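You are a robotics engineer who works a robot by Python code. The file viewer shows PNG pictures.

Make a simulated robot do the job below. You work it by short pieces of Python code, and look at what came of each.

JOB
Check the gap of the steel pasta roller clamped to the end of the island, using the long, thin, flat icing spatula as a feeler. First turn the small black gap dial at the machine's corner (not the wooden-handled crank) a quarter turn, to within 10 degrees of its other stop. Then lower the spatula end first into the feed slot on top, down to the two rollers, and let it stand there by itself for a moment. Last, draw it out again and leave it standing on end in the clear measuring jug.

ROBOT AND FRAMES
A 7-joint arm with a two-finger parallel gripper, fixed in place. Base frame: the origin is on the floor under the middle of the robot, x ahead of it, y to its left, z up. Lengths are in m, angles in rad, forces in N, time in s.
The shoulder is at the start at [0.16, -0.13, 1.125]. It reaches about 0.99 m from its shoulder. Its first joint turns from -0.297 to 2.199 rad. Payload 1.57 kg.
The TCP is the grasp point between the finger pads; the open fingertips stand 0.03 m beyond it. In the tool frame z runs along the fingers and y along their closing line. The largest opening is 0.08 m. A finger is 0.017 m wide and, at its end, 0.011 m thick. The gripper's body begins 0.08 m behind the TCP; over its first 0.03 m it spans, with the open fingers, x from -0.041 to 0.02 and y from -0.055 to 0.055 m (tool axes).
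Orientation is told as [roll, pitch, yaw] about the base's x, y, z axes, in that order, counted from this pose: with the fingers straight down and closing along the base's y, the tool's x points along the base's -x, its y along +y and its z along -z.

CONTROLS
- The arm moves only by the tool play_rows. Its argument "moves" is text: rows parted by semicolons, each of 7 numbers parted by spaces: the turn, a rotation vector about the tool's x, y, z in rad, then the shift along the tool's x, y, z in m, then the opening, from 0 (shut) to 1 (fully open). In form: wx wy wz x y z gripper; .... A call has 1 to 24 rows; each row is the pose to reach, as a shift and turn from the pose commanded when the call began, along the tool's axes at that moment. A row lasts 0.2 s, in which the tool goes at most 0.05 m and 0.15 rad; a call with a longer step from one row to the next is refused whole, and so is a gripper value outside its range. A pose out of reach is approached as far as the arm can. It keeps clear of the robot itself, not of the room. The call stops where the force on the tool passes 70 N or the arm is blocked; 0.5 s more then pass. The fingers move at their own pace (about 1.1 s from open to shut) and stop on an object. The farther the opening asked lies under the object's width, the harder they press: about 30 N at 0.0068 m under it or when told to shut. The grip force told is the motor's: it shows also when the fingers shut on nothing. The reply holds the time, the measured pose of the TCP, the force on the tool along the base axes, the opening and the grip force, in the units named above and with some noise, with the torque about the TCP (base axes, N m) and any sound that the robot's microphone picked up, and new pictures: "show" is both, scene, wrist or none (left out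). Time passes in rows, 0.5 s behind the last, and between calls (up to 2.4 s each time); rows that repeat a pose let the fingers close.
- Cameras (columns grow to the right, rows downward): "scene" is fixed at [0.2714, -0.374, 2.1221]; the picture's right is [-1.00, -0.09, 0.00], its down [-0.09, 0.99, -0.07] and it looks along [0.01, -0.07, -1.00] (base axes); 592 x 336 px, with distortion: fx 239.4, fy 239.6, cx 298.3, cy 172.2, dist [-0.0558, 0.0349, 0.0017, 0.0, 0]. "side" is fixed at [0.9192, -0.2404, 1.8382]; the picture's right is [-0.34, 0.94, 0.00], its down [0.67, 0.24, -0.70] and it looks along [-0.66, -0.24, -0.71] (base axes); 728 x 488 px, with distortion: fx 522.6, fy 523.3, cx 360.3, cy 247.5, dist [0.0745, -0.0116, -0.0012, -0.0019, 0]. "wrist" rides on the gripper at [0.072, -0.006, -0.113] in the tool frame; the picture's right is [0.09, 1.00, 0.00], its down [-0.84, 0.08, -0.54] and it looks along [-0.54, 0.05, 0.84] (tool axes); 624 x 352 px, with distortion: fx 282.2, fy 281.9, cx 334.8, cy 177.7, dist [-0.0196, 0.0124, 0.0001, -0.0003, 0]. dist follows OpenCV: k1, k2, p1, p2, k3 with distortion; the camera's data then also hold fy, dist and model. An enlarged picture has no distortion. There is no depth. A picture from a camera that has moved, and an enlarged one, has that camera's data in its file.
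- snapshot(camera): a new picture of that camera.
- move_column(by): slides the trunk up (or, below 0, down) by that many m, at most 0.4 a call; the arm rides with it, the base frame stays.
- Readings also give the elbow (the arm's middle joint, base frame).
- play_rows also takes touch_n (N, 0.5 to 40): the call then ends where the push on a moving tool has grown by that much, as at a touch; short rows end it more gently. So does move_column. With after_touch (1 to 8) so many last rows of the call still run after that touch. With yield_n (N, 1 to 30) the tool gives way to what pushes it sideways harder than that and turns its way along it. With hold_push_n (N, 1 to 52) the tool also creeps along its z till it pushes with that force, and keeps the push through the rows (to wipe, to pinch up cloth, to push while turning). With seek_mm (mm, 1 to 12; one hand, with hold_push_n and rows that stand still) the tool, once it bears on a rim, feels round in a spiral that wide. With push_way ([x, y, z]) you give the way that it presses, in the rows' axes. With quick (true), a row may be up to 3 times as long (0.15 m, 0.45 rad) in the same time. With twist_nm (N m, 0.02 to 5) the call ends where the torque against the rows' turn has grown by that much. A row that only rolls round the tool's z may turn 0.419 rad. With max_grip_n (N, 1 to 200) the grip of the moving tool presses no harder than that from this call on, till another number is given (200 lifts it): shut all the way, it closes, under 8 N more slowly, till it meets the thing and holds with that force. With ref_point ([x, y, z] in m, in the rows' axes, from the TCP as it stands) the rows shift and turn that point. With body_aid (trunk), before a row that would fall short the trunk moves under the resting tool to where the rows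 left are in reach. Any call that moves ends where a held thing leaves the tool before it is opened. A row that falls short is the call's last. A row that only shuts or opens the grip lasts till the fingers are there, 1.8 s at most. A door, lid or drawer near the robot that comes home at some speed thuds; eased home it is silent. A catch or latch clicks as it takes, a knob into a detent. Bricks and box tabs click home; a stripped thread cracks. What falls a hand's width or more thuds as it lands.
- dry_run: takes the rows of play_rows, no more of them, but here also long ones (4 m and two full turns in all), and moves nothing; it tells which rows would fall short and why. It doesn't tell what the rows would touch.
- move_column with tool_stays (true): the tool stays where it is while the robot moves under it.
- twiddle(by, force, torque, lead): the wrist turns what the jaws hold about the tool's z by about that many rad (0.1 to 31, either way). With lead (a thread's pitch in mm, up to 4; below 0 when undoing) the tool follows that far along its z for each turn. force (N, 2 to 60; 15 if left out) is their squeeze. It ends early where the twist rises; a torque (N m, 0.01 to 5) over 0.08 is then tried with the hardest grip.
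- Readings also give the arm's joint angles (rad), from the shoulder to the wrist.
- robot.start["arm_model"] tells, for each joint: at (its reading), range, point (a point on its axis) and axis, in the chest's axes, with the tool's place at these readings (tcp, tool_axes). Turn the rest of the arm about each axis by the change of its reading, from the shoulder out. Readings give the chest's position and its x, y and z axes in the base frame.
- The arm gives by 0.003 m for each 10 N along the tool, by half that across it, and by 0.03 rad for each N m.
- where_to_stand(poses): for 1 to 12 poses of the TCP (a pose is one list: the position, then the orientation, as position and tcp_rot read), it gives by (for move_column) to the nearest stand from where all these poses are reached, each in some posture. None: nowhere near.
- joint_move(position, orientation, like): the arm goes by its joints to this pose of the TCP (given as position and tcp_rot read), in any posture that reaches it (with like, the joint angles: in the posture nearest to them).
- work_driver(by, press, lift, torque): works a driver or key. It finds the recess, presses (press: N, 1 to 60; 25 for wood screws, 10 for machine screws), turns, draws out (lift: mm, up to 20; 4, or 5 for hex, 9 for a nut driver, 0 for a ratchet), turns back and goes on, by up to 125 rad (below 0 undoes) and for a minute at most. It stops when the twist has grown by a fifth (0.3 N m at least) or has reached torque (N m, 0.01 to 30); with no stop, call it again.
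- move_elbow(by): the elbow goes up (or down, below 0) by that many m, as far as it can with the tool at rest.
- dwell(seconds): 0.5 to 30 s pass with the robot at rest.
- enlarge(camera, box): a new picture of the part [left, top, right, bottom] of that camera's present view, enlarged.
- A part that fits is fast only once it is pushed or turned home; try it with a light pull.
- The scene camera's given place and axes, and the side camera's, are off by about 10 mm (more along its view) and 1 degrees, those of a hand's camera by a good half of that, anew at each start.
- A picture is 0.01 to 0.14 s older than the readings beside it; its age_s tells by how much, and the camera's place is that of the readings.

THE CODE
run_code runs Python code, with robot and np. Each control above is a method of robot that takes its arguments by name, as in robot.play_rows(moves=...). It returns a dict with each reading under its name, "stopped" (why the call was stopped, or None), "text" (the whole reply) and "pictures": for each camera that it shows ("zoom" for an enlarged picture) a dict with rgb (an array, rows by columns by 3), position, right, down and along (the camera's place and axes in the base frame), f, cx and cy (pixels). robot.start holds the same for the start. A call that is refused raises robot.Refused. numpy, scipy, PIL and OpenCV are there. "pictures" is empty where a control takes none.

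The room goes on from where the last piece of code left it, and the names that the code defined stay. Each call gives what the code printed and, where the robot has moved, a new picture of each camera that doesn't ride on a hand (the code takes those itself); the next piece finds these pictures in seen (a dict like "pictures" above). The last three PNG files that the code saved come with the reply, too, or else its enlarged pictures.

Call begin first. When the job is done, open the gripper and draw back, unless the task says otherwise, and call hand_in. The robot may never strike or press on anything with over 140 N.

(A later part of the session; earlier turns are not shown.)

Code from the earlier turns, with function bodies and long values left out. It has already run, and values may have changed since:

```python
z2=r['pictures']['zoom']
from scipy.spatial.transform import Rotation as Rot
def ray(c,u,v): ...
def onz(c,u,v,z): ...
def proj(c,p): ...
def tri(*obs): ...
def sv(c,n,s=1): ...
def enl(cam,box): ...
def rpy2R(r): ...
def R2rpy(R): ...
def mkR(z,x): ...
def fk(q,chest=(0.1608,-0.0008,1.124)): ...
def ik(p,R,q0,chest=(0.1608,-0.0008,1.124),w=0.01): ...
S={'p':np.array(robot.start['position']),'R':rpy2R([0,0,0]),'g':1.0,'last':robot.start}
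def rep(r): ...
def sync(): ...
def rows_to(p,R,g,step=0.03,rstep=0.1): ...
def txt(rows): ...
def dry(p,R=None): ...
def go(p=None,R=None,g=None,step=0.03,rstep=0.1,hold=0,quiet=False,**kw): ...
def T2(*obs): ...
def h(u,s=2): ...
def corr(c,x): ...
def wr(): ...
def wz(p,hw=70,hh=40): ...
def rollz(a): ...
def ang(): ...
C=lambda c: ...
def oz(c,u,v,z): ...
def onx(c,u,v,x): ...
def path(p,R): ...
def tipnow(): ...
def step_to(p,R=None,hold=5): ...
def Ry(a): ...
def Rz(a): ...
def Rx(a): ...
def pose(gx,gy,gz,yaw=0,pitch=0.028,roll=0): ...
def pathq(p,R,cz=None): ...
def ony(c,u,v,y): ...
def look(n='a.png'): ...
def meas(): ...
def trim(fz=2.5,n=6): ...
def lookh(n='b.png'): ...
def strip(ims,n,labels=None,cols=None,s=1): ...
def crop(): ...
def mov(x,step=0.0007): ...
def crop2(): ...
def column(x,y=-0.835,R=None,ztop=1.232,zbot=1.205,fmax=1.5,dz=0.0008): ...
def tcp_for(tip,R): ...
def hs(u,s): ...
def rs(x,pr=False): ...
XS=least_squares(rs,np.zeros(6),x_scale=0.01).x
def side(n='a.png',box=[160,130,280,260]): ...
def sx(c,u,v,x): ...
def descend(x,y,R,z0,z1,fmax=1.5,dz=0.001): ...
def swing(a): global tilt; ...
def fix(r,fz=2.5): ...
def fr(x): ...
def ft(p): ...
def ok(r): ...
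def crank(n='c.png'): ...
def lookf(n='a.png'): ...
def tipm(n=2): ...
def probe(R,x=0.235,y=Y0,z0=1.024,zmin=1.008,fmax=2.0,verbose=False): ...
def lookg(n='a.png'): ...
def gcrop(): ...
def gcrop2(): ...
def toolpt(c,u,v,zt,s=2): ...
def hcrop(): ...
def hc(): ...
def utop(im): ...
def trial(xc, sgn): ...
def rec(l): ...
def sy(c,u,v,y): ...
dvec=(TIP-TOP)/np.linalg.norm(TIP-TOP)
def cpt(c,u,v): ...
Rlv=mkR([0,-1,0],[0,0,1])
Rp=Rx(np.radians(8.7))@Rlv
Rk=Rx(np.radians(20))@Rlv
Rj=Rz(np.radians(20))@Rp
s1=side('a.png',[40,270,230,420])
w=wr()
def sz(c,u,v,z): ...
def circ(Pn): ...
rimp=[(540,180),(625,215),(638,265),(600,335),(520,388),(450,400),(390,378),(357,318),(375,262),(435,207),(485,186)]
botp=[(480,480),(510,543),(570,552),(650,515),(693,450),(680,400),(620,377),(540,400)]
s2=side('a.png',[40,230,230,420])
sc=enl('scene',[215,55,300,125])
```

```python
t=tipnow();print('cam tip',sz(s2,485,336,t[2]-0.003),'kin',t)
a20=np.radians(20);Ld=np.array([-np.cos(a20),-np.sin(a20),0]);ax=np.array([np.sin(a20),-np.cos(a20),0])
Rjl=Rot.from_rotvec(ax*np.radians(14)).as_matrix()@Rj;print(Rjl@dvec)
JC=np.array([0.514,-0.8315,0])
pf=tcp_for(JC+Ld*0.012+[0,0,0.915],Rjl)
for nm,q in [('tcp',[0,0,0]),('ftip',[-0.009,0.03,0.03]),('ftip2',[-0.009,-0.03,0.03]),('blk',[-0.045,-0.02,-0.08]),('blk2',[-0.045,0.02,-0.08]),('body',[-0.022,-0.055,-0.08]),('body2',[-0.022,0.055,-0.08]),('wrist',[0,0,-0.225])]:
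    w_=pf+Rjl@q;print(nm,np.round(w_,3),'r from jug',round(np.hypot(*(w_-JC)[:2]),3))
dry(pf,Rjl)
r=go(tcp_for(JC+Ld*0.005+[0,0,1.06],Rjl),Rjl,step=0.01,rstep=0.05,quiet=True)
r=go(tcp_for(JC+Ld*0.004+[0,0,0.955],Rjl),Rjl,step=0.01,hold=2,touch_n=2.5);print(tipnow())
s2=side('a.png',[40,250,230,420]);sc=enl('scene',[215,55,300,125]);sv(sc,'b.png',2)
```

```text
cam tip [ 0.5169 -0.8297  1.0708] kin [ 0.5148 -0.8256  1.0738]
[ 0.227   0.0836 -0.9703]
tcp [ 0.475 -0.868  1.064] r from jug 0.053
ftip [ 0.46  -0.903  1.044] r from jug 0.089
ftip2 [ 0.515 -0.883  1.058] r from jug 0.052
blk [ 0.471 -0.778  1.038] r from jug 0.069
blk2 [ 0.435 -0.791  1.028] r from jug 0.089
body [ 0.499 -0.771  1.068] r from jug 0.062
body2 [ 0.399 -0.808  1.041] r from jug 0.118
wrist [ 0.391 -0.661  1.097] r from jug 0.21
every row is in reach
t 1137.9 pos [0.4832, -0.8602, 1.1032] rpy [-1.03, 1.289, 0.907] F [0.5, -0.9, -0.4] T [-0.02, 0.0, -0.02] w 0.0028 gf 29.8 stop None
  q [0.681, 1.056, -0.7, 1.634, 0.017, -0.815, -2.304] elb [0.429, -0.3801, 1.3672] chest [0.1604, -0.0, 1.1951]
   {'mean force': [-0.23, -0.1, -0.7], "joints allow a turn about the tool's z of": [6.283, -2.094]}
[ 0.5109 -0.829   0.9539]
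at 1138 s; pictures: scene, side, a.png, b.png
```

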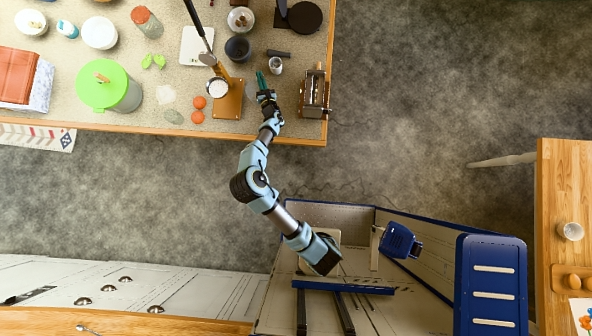

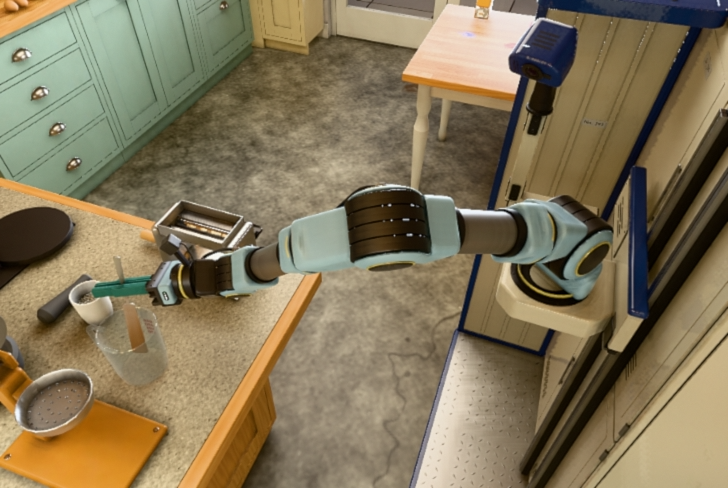

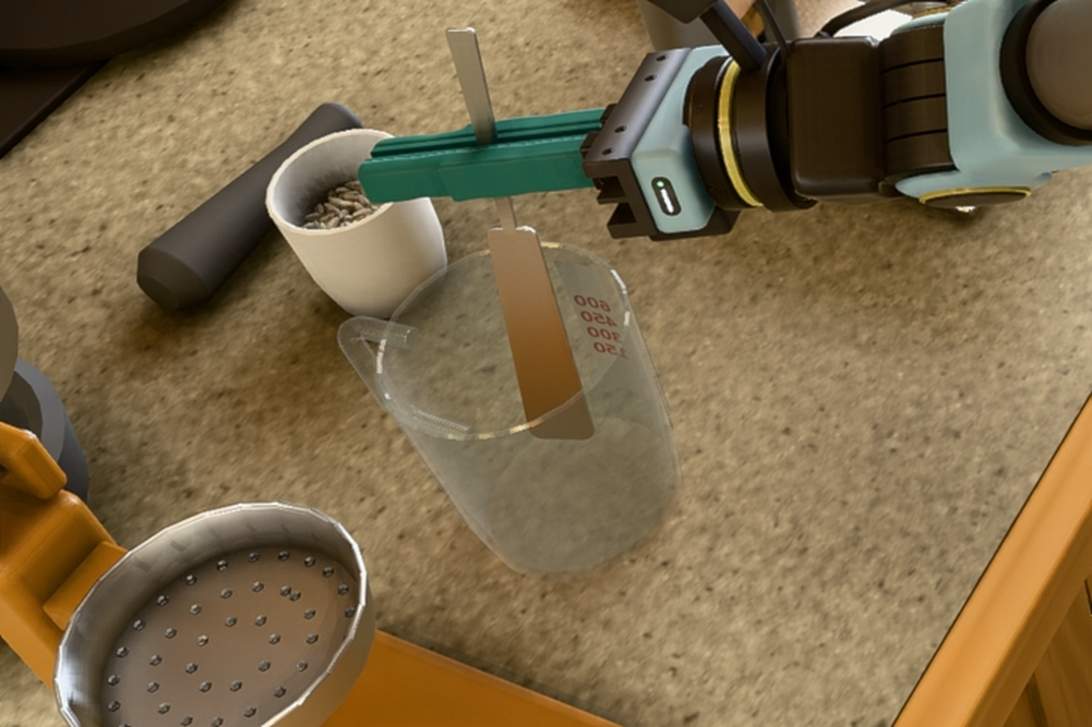

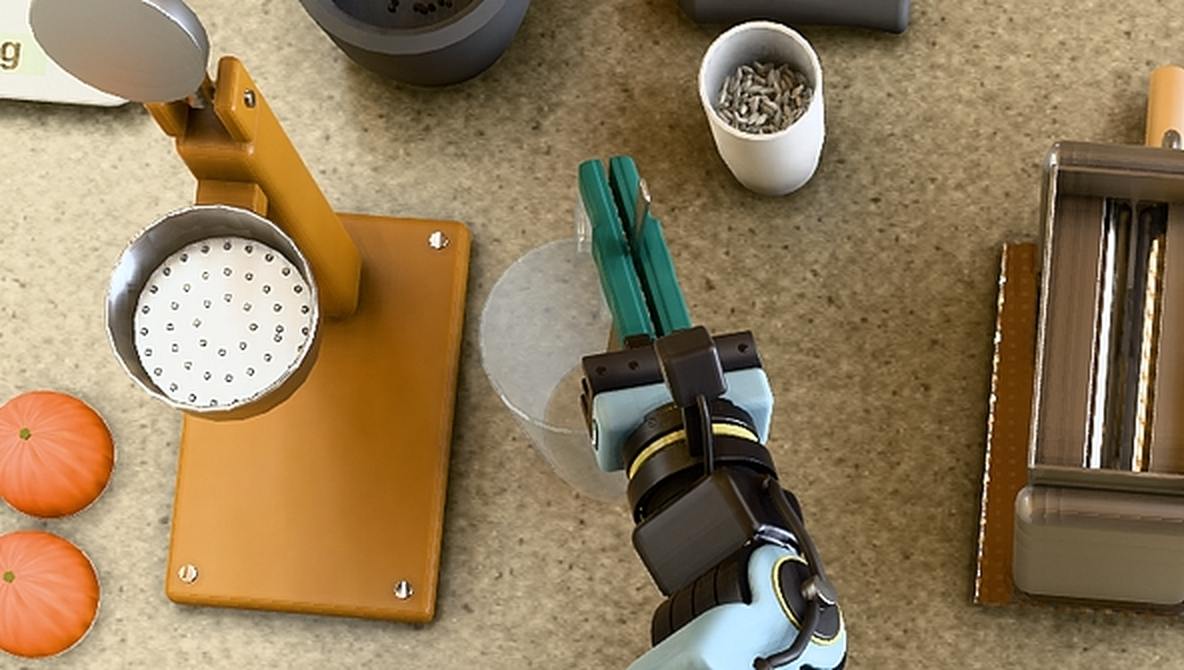

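```python
r=go(tcp_for(JC+Ld*0.010+[0,0,0.930],Rjl),Rjl,step=0.005,hold=2,touch_n=2.5);print(tipnow())
if not r['stopped']:
    for z in np.arange(0.928,0.908,-0.001):
        r=go(tcp_for(JC+Ld*0.011+[0,0,z],Rjl),Rjl,step=0.002,hold=2,quiet=True);print(round(z,4),tipnow(),r['mean force'],r['torque'])
        if r['mean force'][2]>0.6 or np.hypot(*r['mean force'][:2])>1.3: break
s2=side('a.png',[60,260,210,400]);sc=enl('scene',[215,55,300,125]);sv(sc,'b.png',2)
```

```text
t 1139.7 pos [0.4778, -0.8636, 1.078] rpy [-1.03, 1.289, 0.907] F [-0.3, -0.2, -0.6] T [0.0, -0.01, -0.04] w 0.0028 gf 29.8 stop None
  q [0.707, 1.103, -0.677, 1.618, 0.038, -0.85, -2.318] elb [0.4262, -0.3909, 1.351] chest [0.1604, -0.0, 1.1956]
   {'mean force': [0.41, -0.32, -0.17], "joints allow a turn about the tool's z of": [6.283, -2.094]}
[ 0.5055 -0.8324  0.9287]
0.928 [ 0.5048 -0.8333  0.9264] [0.0, 0.02, -0.23] [0.03, -0.05, 0.0]
0.927 [ 0.5059 -0.8347  0.9244] [0.02, -0.33, -0.16] [-0.03, 0.0, 0.01]
0.926 [ 0.5037 -0.8333  0.924 ] [0.5, -0.49, -0.55] [-0.01, 0.02, 0.0]
0.925 [ 0.5041 -0.8329  0.9238] [0.23, -0.21, -0.25] [0.0, -0.01, -0.02]
0.924 [ 0.5048 -0.8335  0.9222] [0.04, 0.19, -0.45] [0.01, 0.04, 0.02]
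0.923 [ 0.5047 -0.8326  0.9197] [-0.17, -0.03, -0.96] [-0.01, 0.04, 0.02]
0.922 [ 0.5044 -0.8317  0.9208] [-0.24, -0.15, -0.26] [-0.02, 0.0, 0.01]
0.921 [ 0.5043 -0.8318  0.9209] [-0.12, 0.28, -0.59] [0.02, -0.03, -0.04]
0.92 [ 0.5047 -0.832   0.9179] [-0.11, 0.16, -0.13] [-0.01, 0.0, 0.01]
0.919 [ 0.5052 -0.832   0.9176] [0.0, 0.27, -0.43] [0.0, 0.01, -0.03]
0.918 [ 0.5038 -0.8325  0.9162] [0.06, 0.08, -0.3] [-0.01, 0.02, 0.01]
0.917 [ 0.5045 -0.8312  0.9143] [-0.18, 0.38, -0.45] [0.0, -0.01, 0.03]
0.916 [ 0.5045 -0.8312  0.9143] [0.35, -0.32, -0.13] [0.02, 0.0, 0.01]
0.915 [ 0.5049 -0.8332  0.9133] [-0.03, -0.13, 0.75] [0.0, -0.04, -0.01]
at 1150 s; pictures: scene, side, a.png, b.png
```

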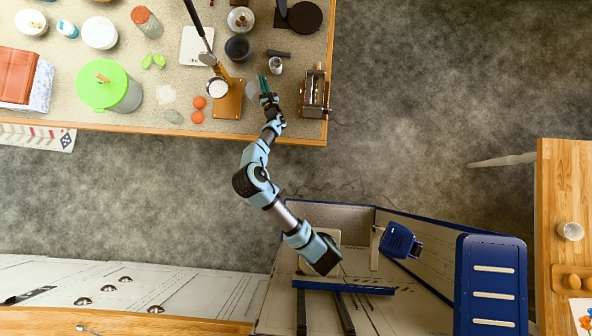

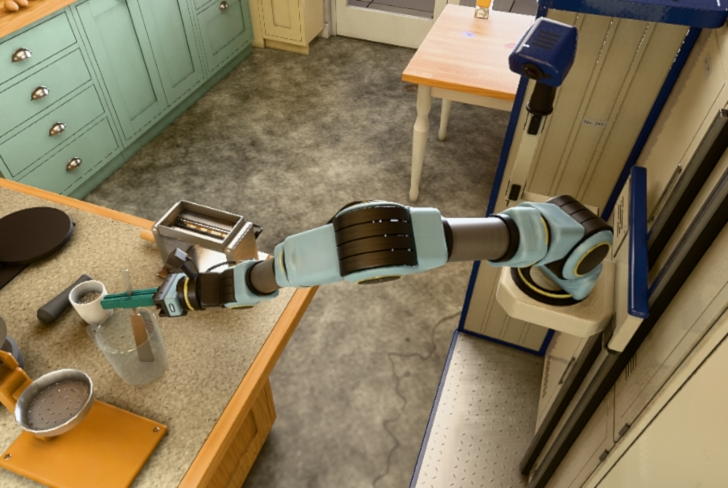

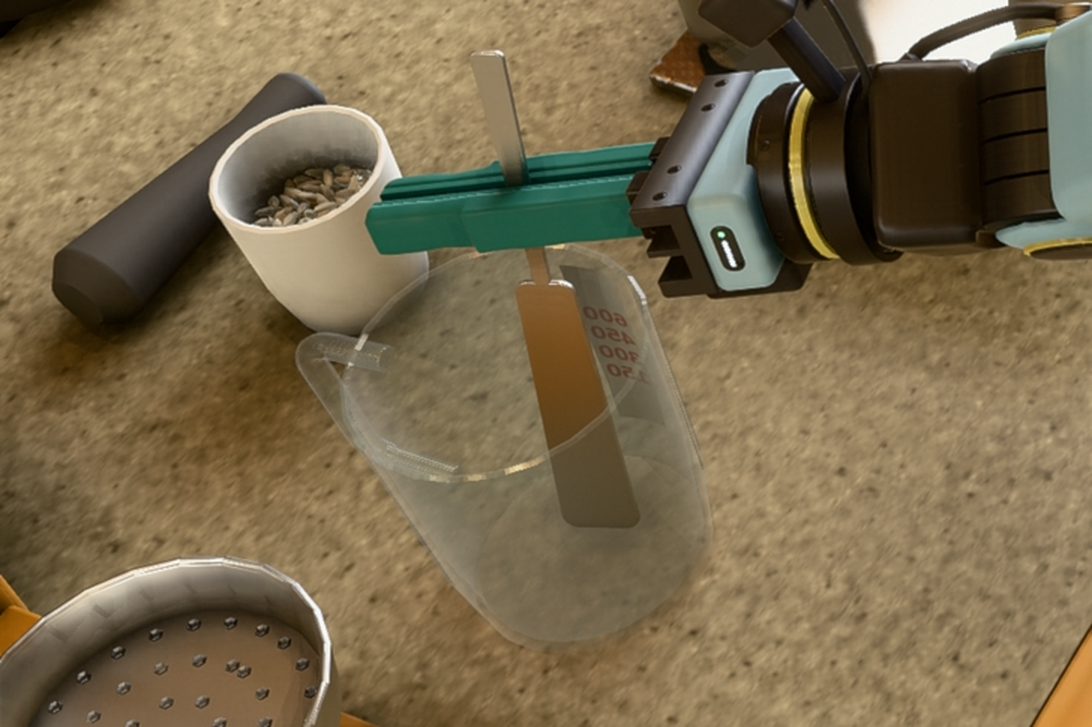

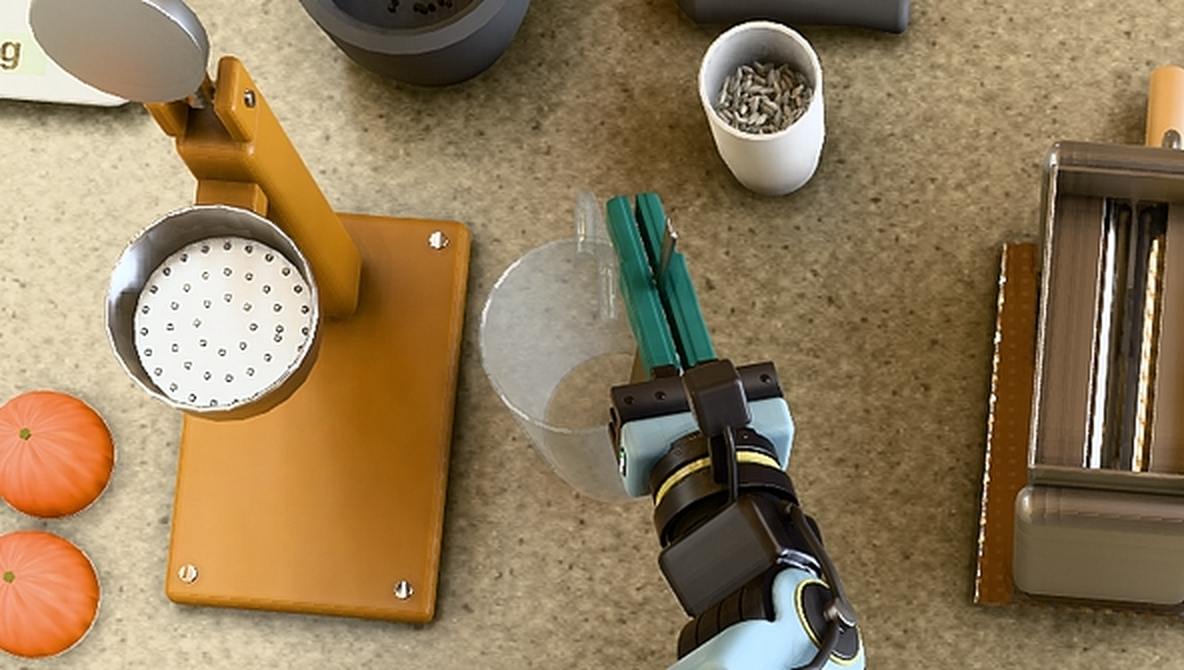

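```python
ims=[];labs=[]
for gw in [0.008,0.014,0.020,0.027,0.036]:
    r=go(g=gw/0.08,hold=2,quiet=True)
    c=enl('wrist',[260,10,520,200]);ims.append(c['rgb'][:,120:480]);labs.append('%.3f'%r['grip_width']);print(r['grip_width'],r['mean force'])
strip(ims,'b.png',labs,3,1.1)
s2=side('a.png',[60,260,210,400])
```

```text
0.0075 [0.01, -0.02, 0.17]
0.0137 [0.15, -0.18, 0.0]
0.0199 [0.06, -0.15, -0.18]
0.0269 [-0.13, -0.04, -0.04]
0.0357 [0.18, 0.17, 0.26]
at 1155 s; pictures: scene, side, b.png, a.png
```

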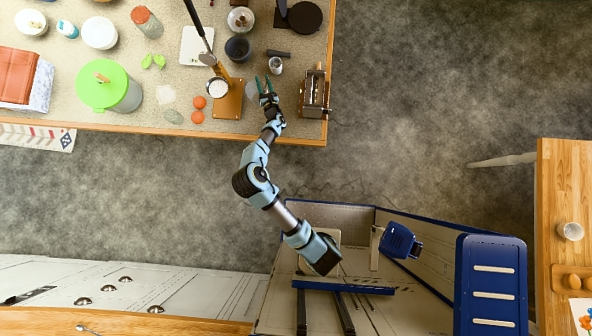

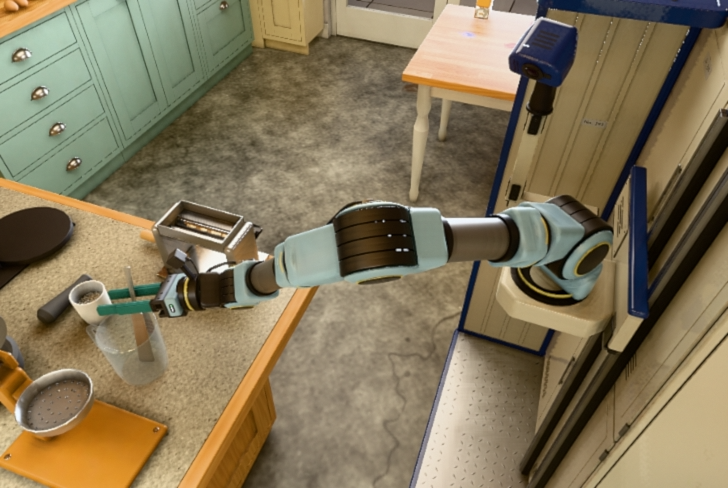

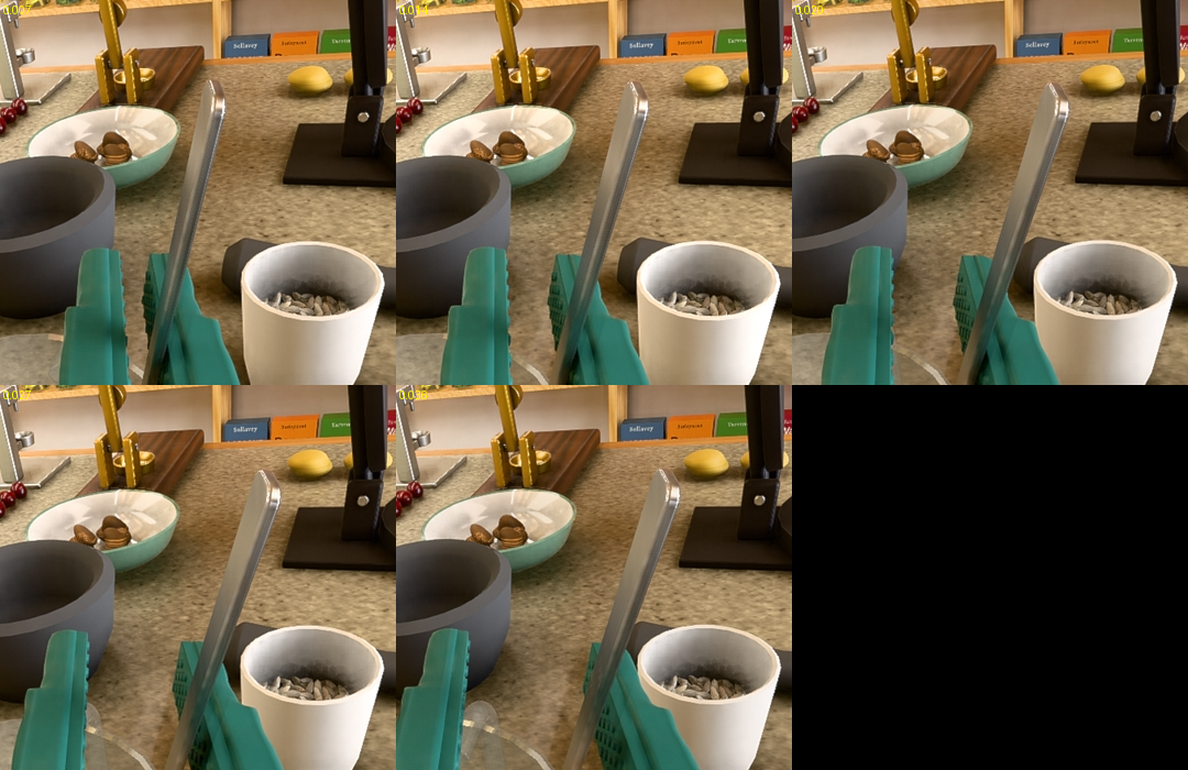

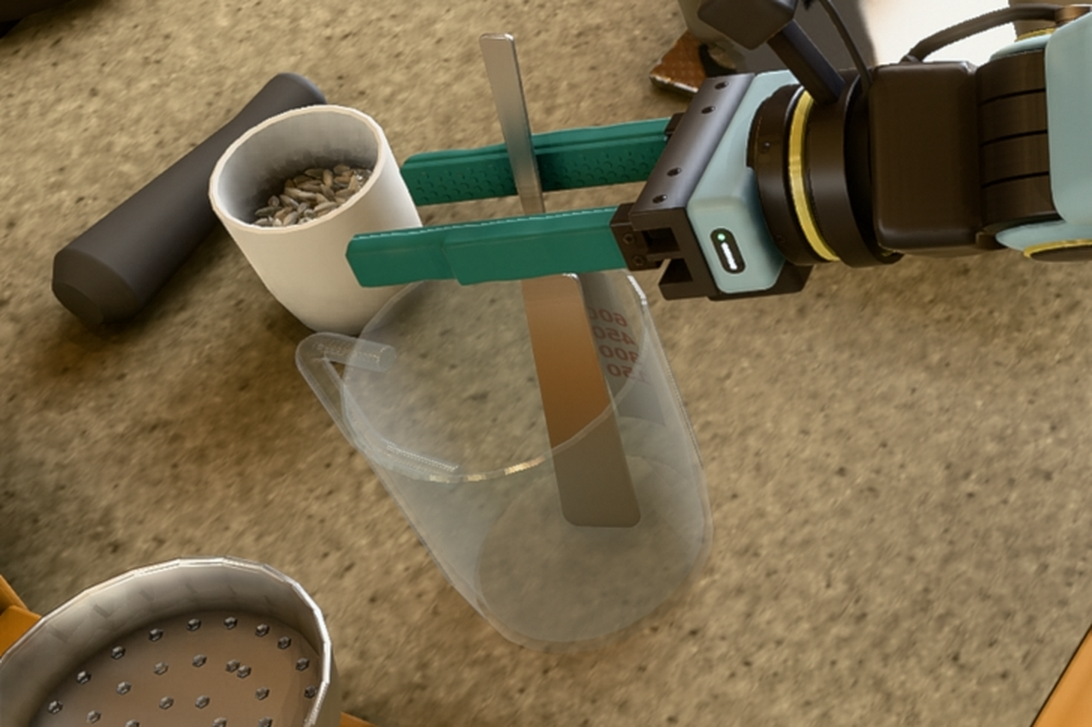

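```python
r=go(S['p']+Rjl[:,1]*0.004+[0,0,0.006],g=0.045/0.08,step=0.003,hold=1,quiet=True)
r=go(S['p']-Rjl[:,2]*0.085+[0,0,0.01],step=0.01,hold=1,touch_n=3)
r=go(S['p']-Rjl[:,2]*0.03+[0,0,0.10],g=1.0,step=0.02,quiet=True)
Rend=Rx(np.radians(15))@Rlv
dry([0.36,-0.66,1.28],Rend)
r=go([0.36,-0.66,1.28],Rend,step=0.02,rstep=0.06,hold=1)
robot.dwell(seconds=3)
s2=side('a.png',[60,250,210,400]);sc=enl('scene',[215,45,345,130]);sv(sc,'b.png',2);w=wr();sv(w,'w.png',2)
```

```text
t 1159.6 pos [0.4404, -0.7864, 1.0906] rpy [-1.014, 1.288, 0.923] F [0.0, -0.2, 0.6] T [0.0, 0.0, 0.0] w 0.0446 gf 0.0 stop None
  q [0.621, 0.979, -0.705, 1.939, 0.024, -1.026, -2.334] elb [0.4326, -0.3543, 1.3921] chest [0.1603, 0.0001, 1.1946]
   {"joints allow a turn about the tool's z of": [6.283, -2.094]}
every row is in reach
OFF 0.008237718130647673 time: 1163.5
position: [0.3596, -0.6523, 1.2771]
tcp_rot: [-0.018, 1.31, 1.558]
ft_force: [-0.1, 0.1, 0.4]
torque: [-0.01, 0.01, -0.01]
grip_width: 0.0797
grip_force: 0.1
joint angles: [-0.157, 0.616, -1.454, 2.281, 0.202, -0.419, -2.656]
elbow: [0.3999, -0.1318, 1.5189]
joints allow a turn about the tool's z of: [6.283, -2.443]
trunk travel left (down, up): [-0.771, 0.019]
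chest position: [0.1606, 0.0002, 1.1954]
chest axes: [[1.0, 0.0001, -0.0004], [-0.0001, 1.0, 0.0001], [0.0004, -0.0001, 1.0]]
at 1166 s; pictures: scene, side, a.png, b.png, w.png
```

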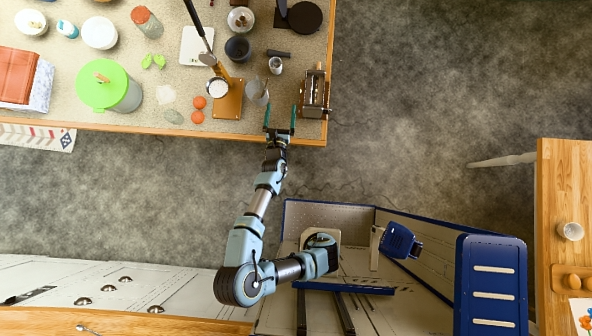

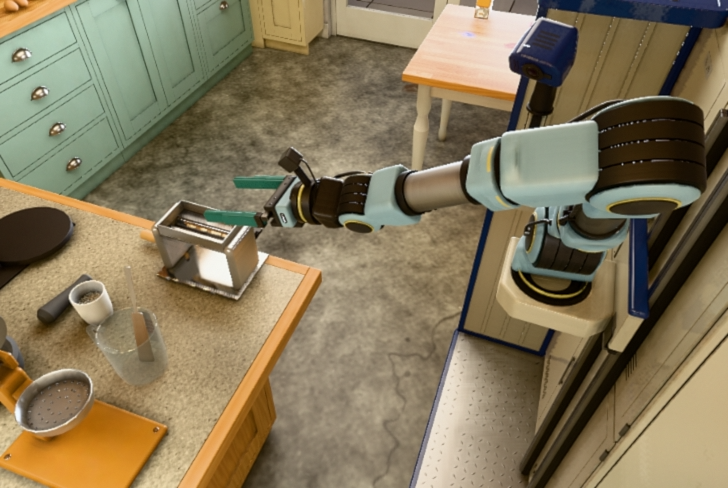

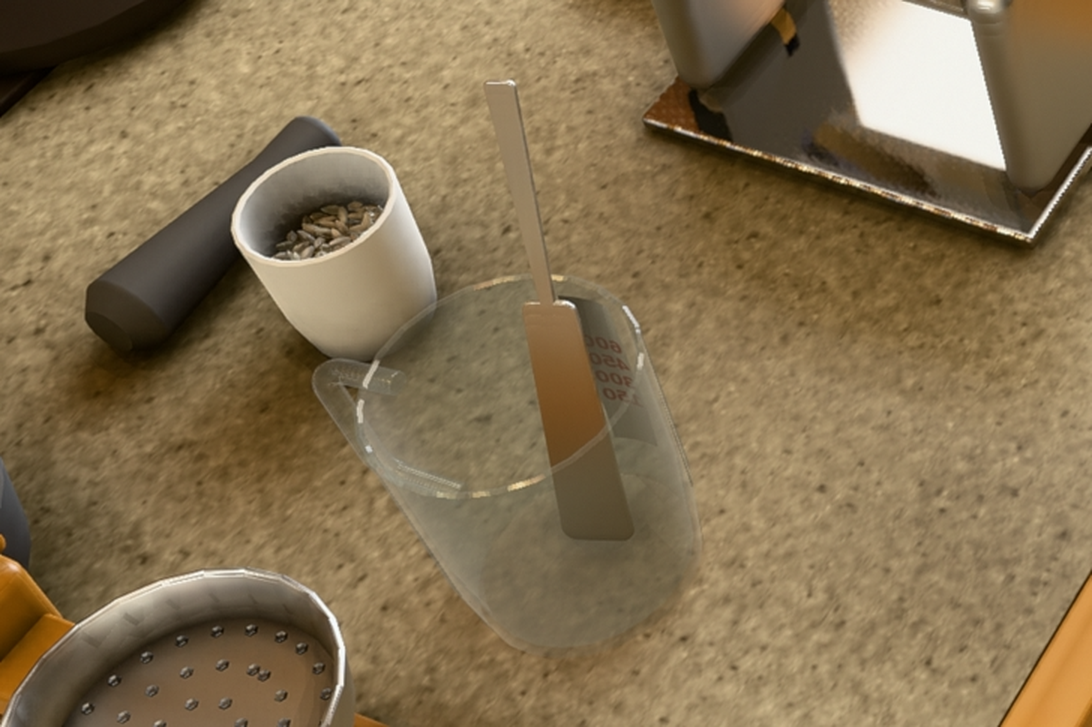

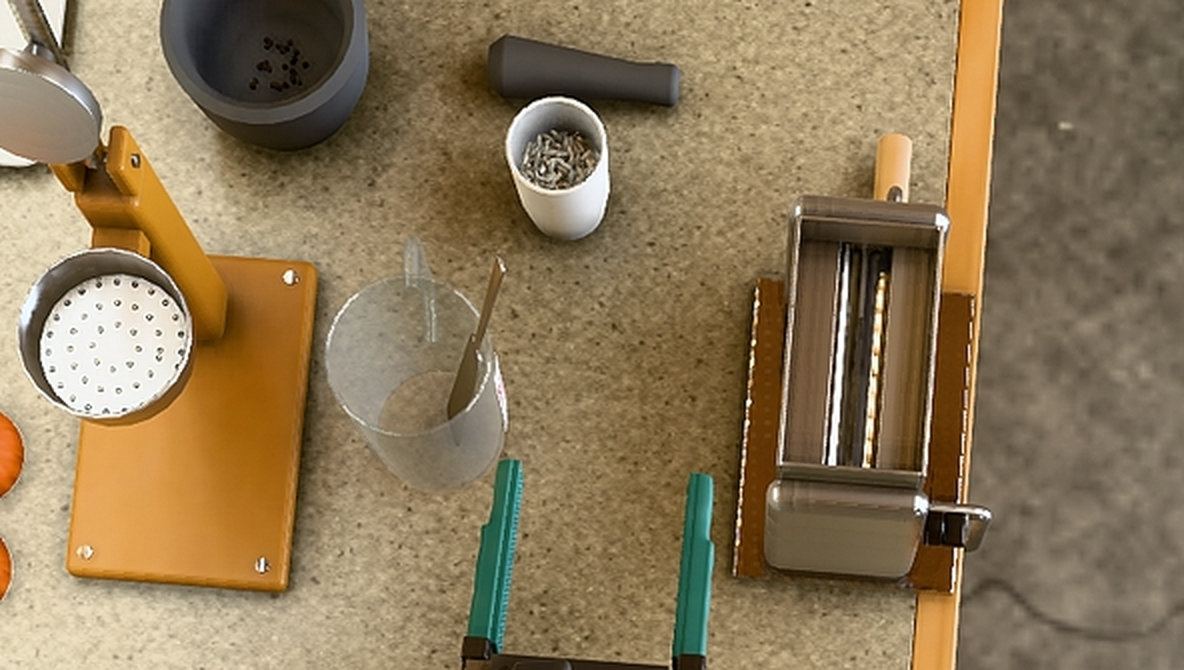

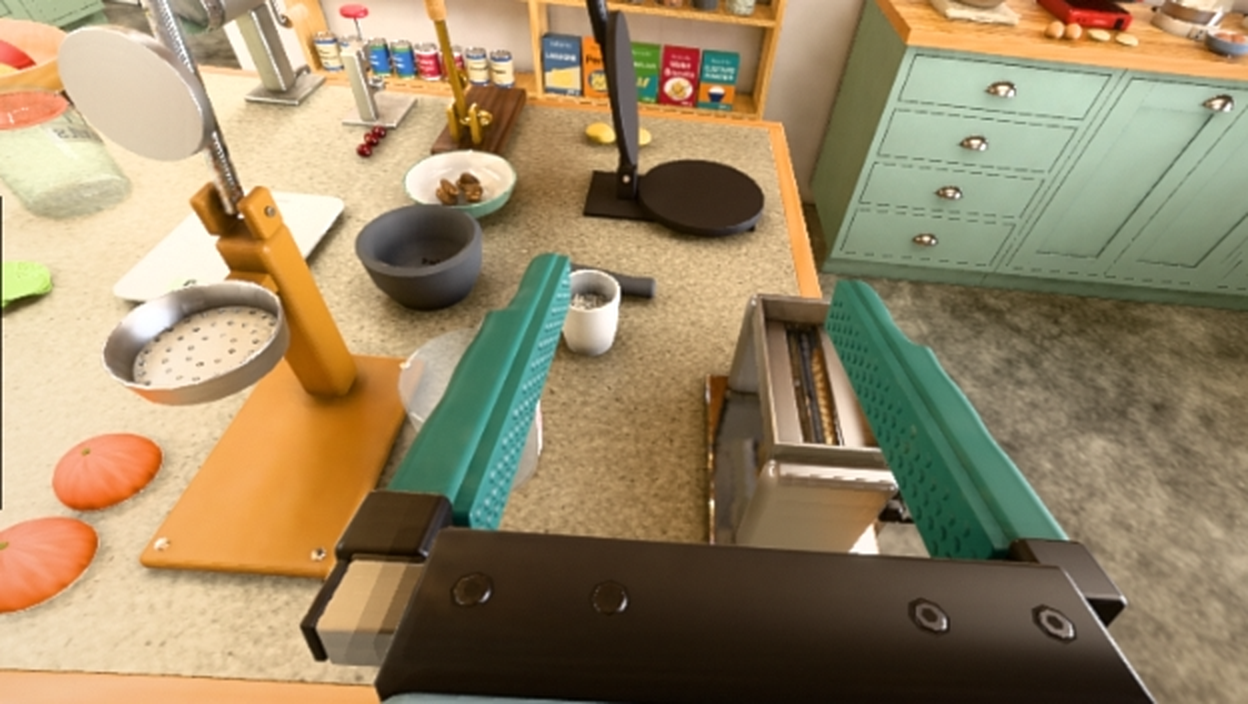

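```python
r=go([0.33,-0.68,1.36],Rend,step=0.02,hold=1,quiet=True)
d_=robot.dwell(seconds=10)
print(list(robot.start['pictures'].keys()))
st=robot.start['pictures']
n1=robot.snapshot(camera='scene')['pictures']['scene'];n2=robot.snapshot(camera='side')['pictures']['side']
strip([st['scene']['rgb'][0:170,40:360],n1['rgb'][0:170,40:360]],'a.png',['start','now'],1,3)
k5=enl('side',[130,180,330,360])
strip([z2['rgb'][40:330,90:480],k5['rgb'][40:330,90:480]],'b.png',['start','now'],2,1.8)
s2=side('c.png',[60,250,210,400])
```

```text
['scene', 'wrist', 'side']
at 1178 s; pictures: scene, side, a.png, b.png, c.png
```

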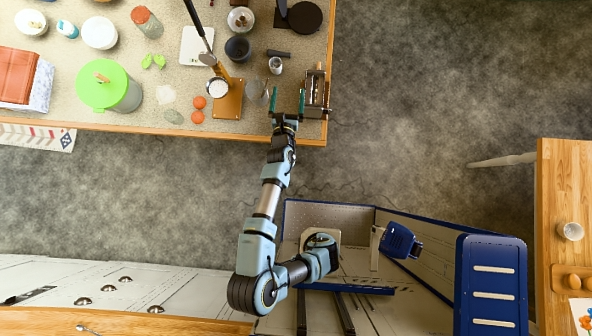

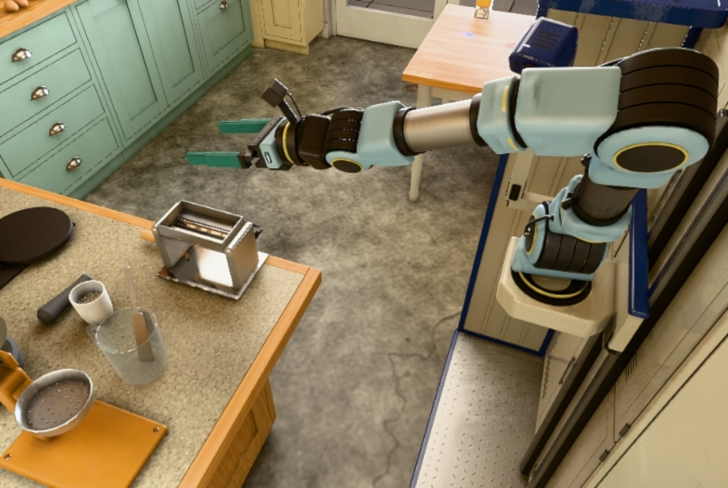

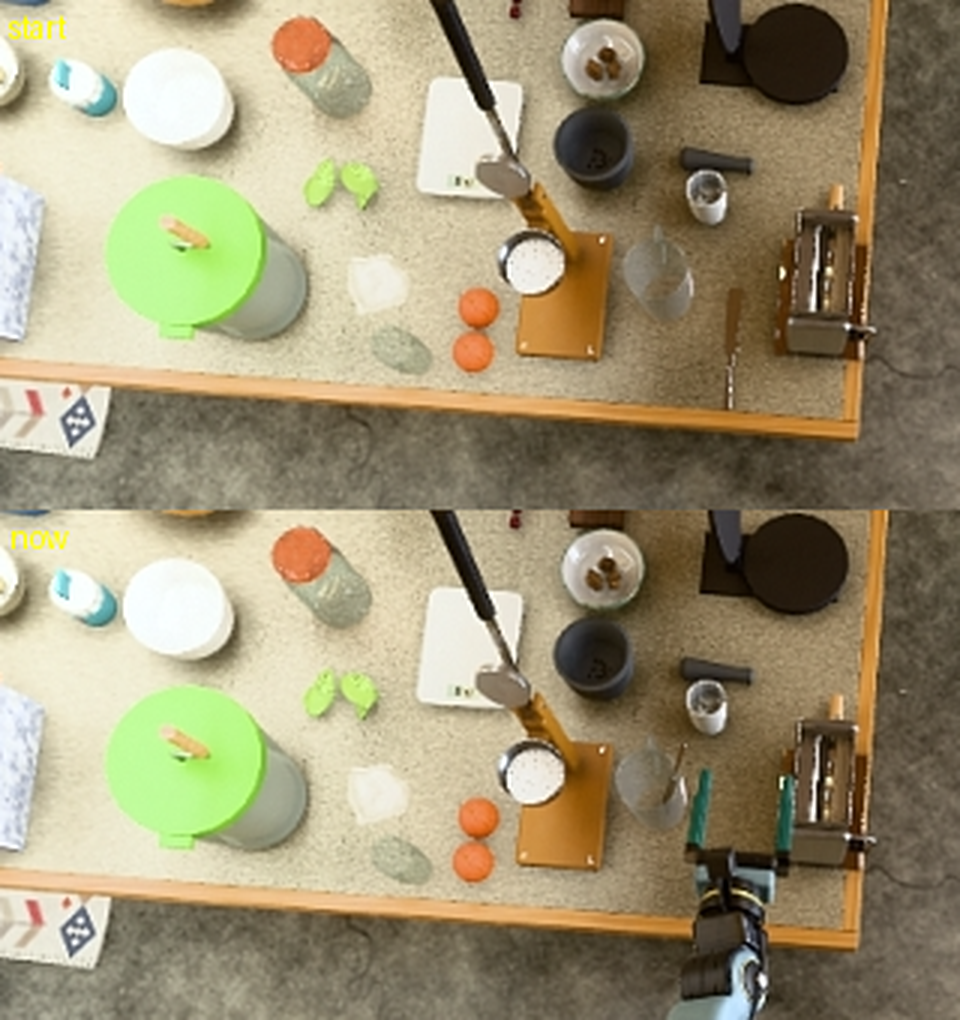

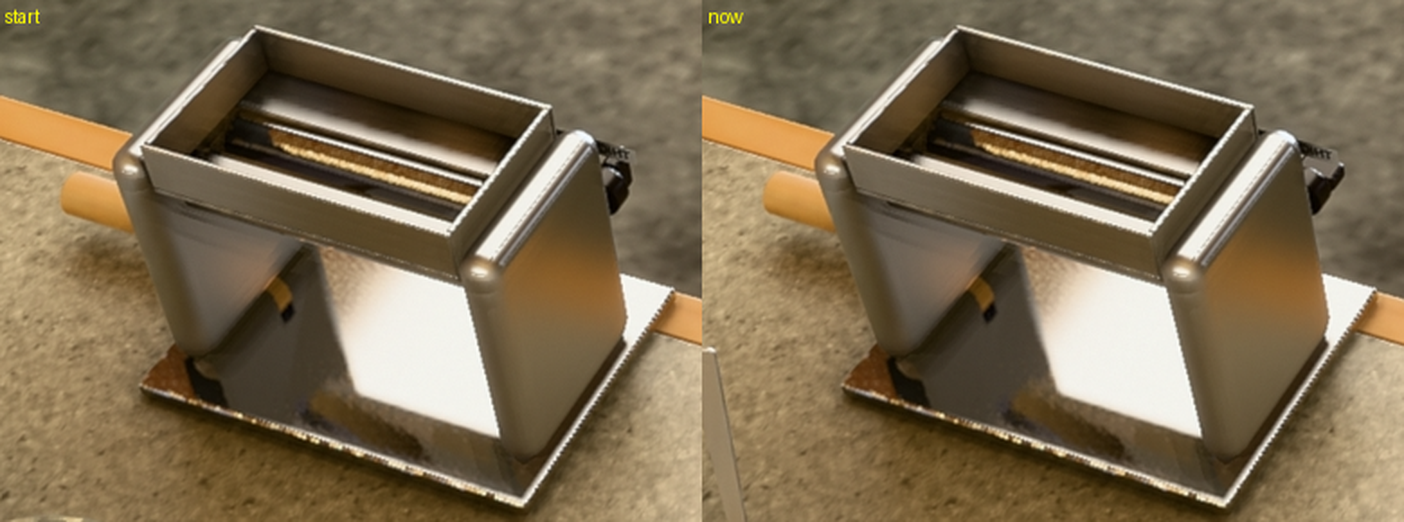

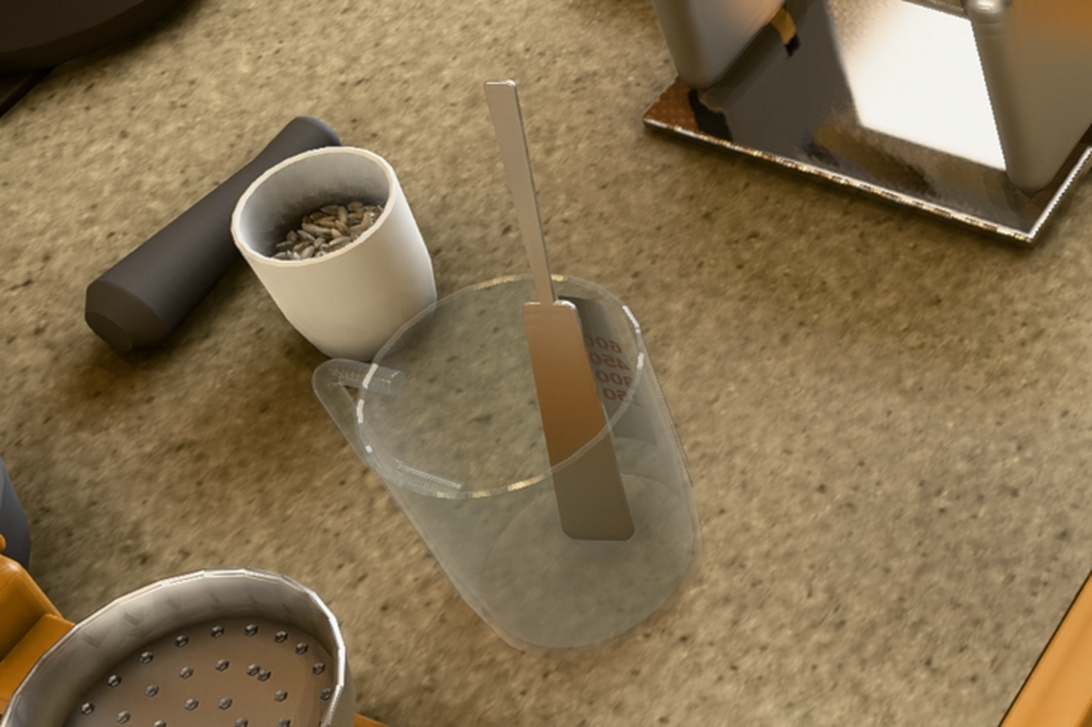

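Request:
hand_in()

```text
Handed in.
```

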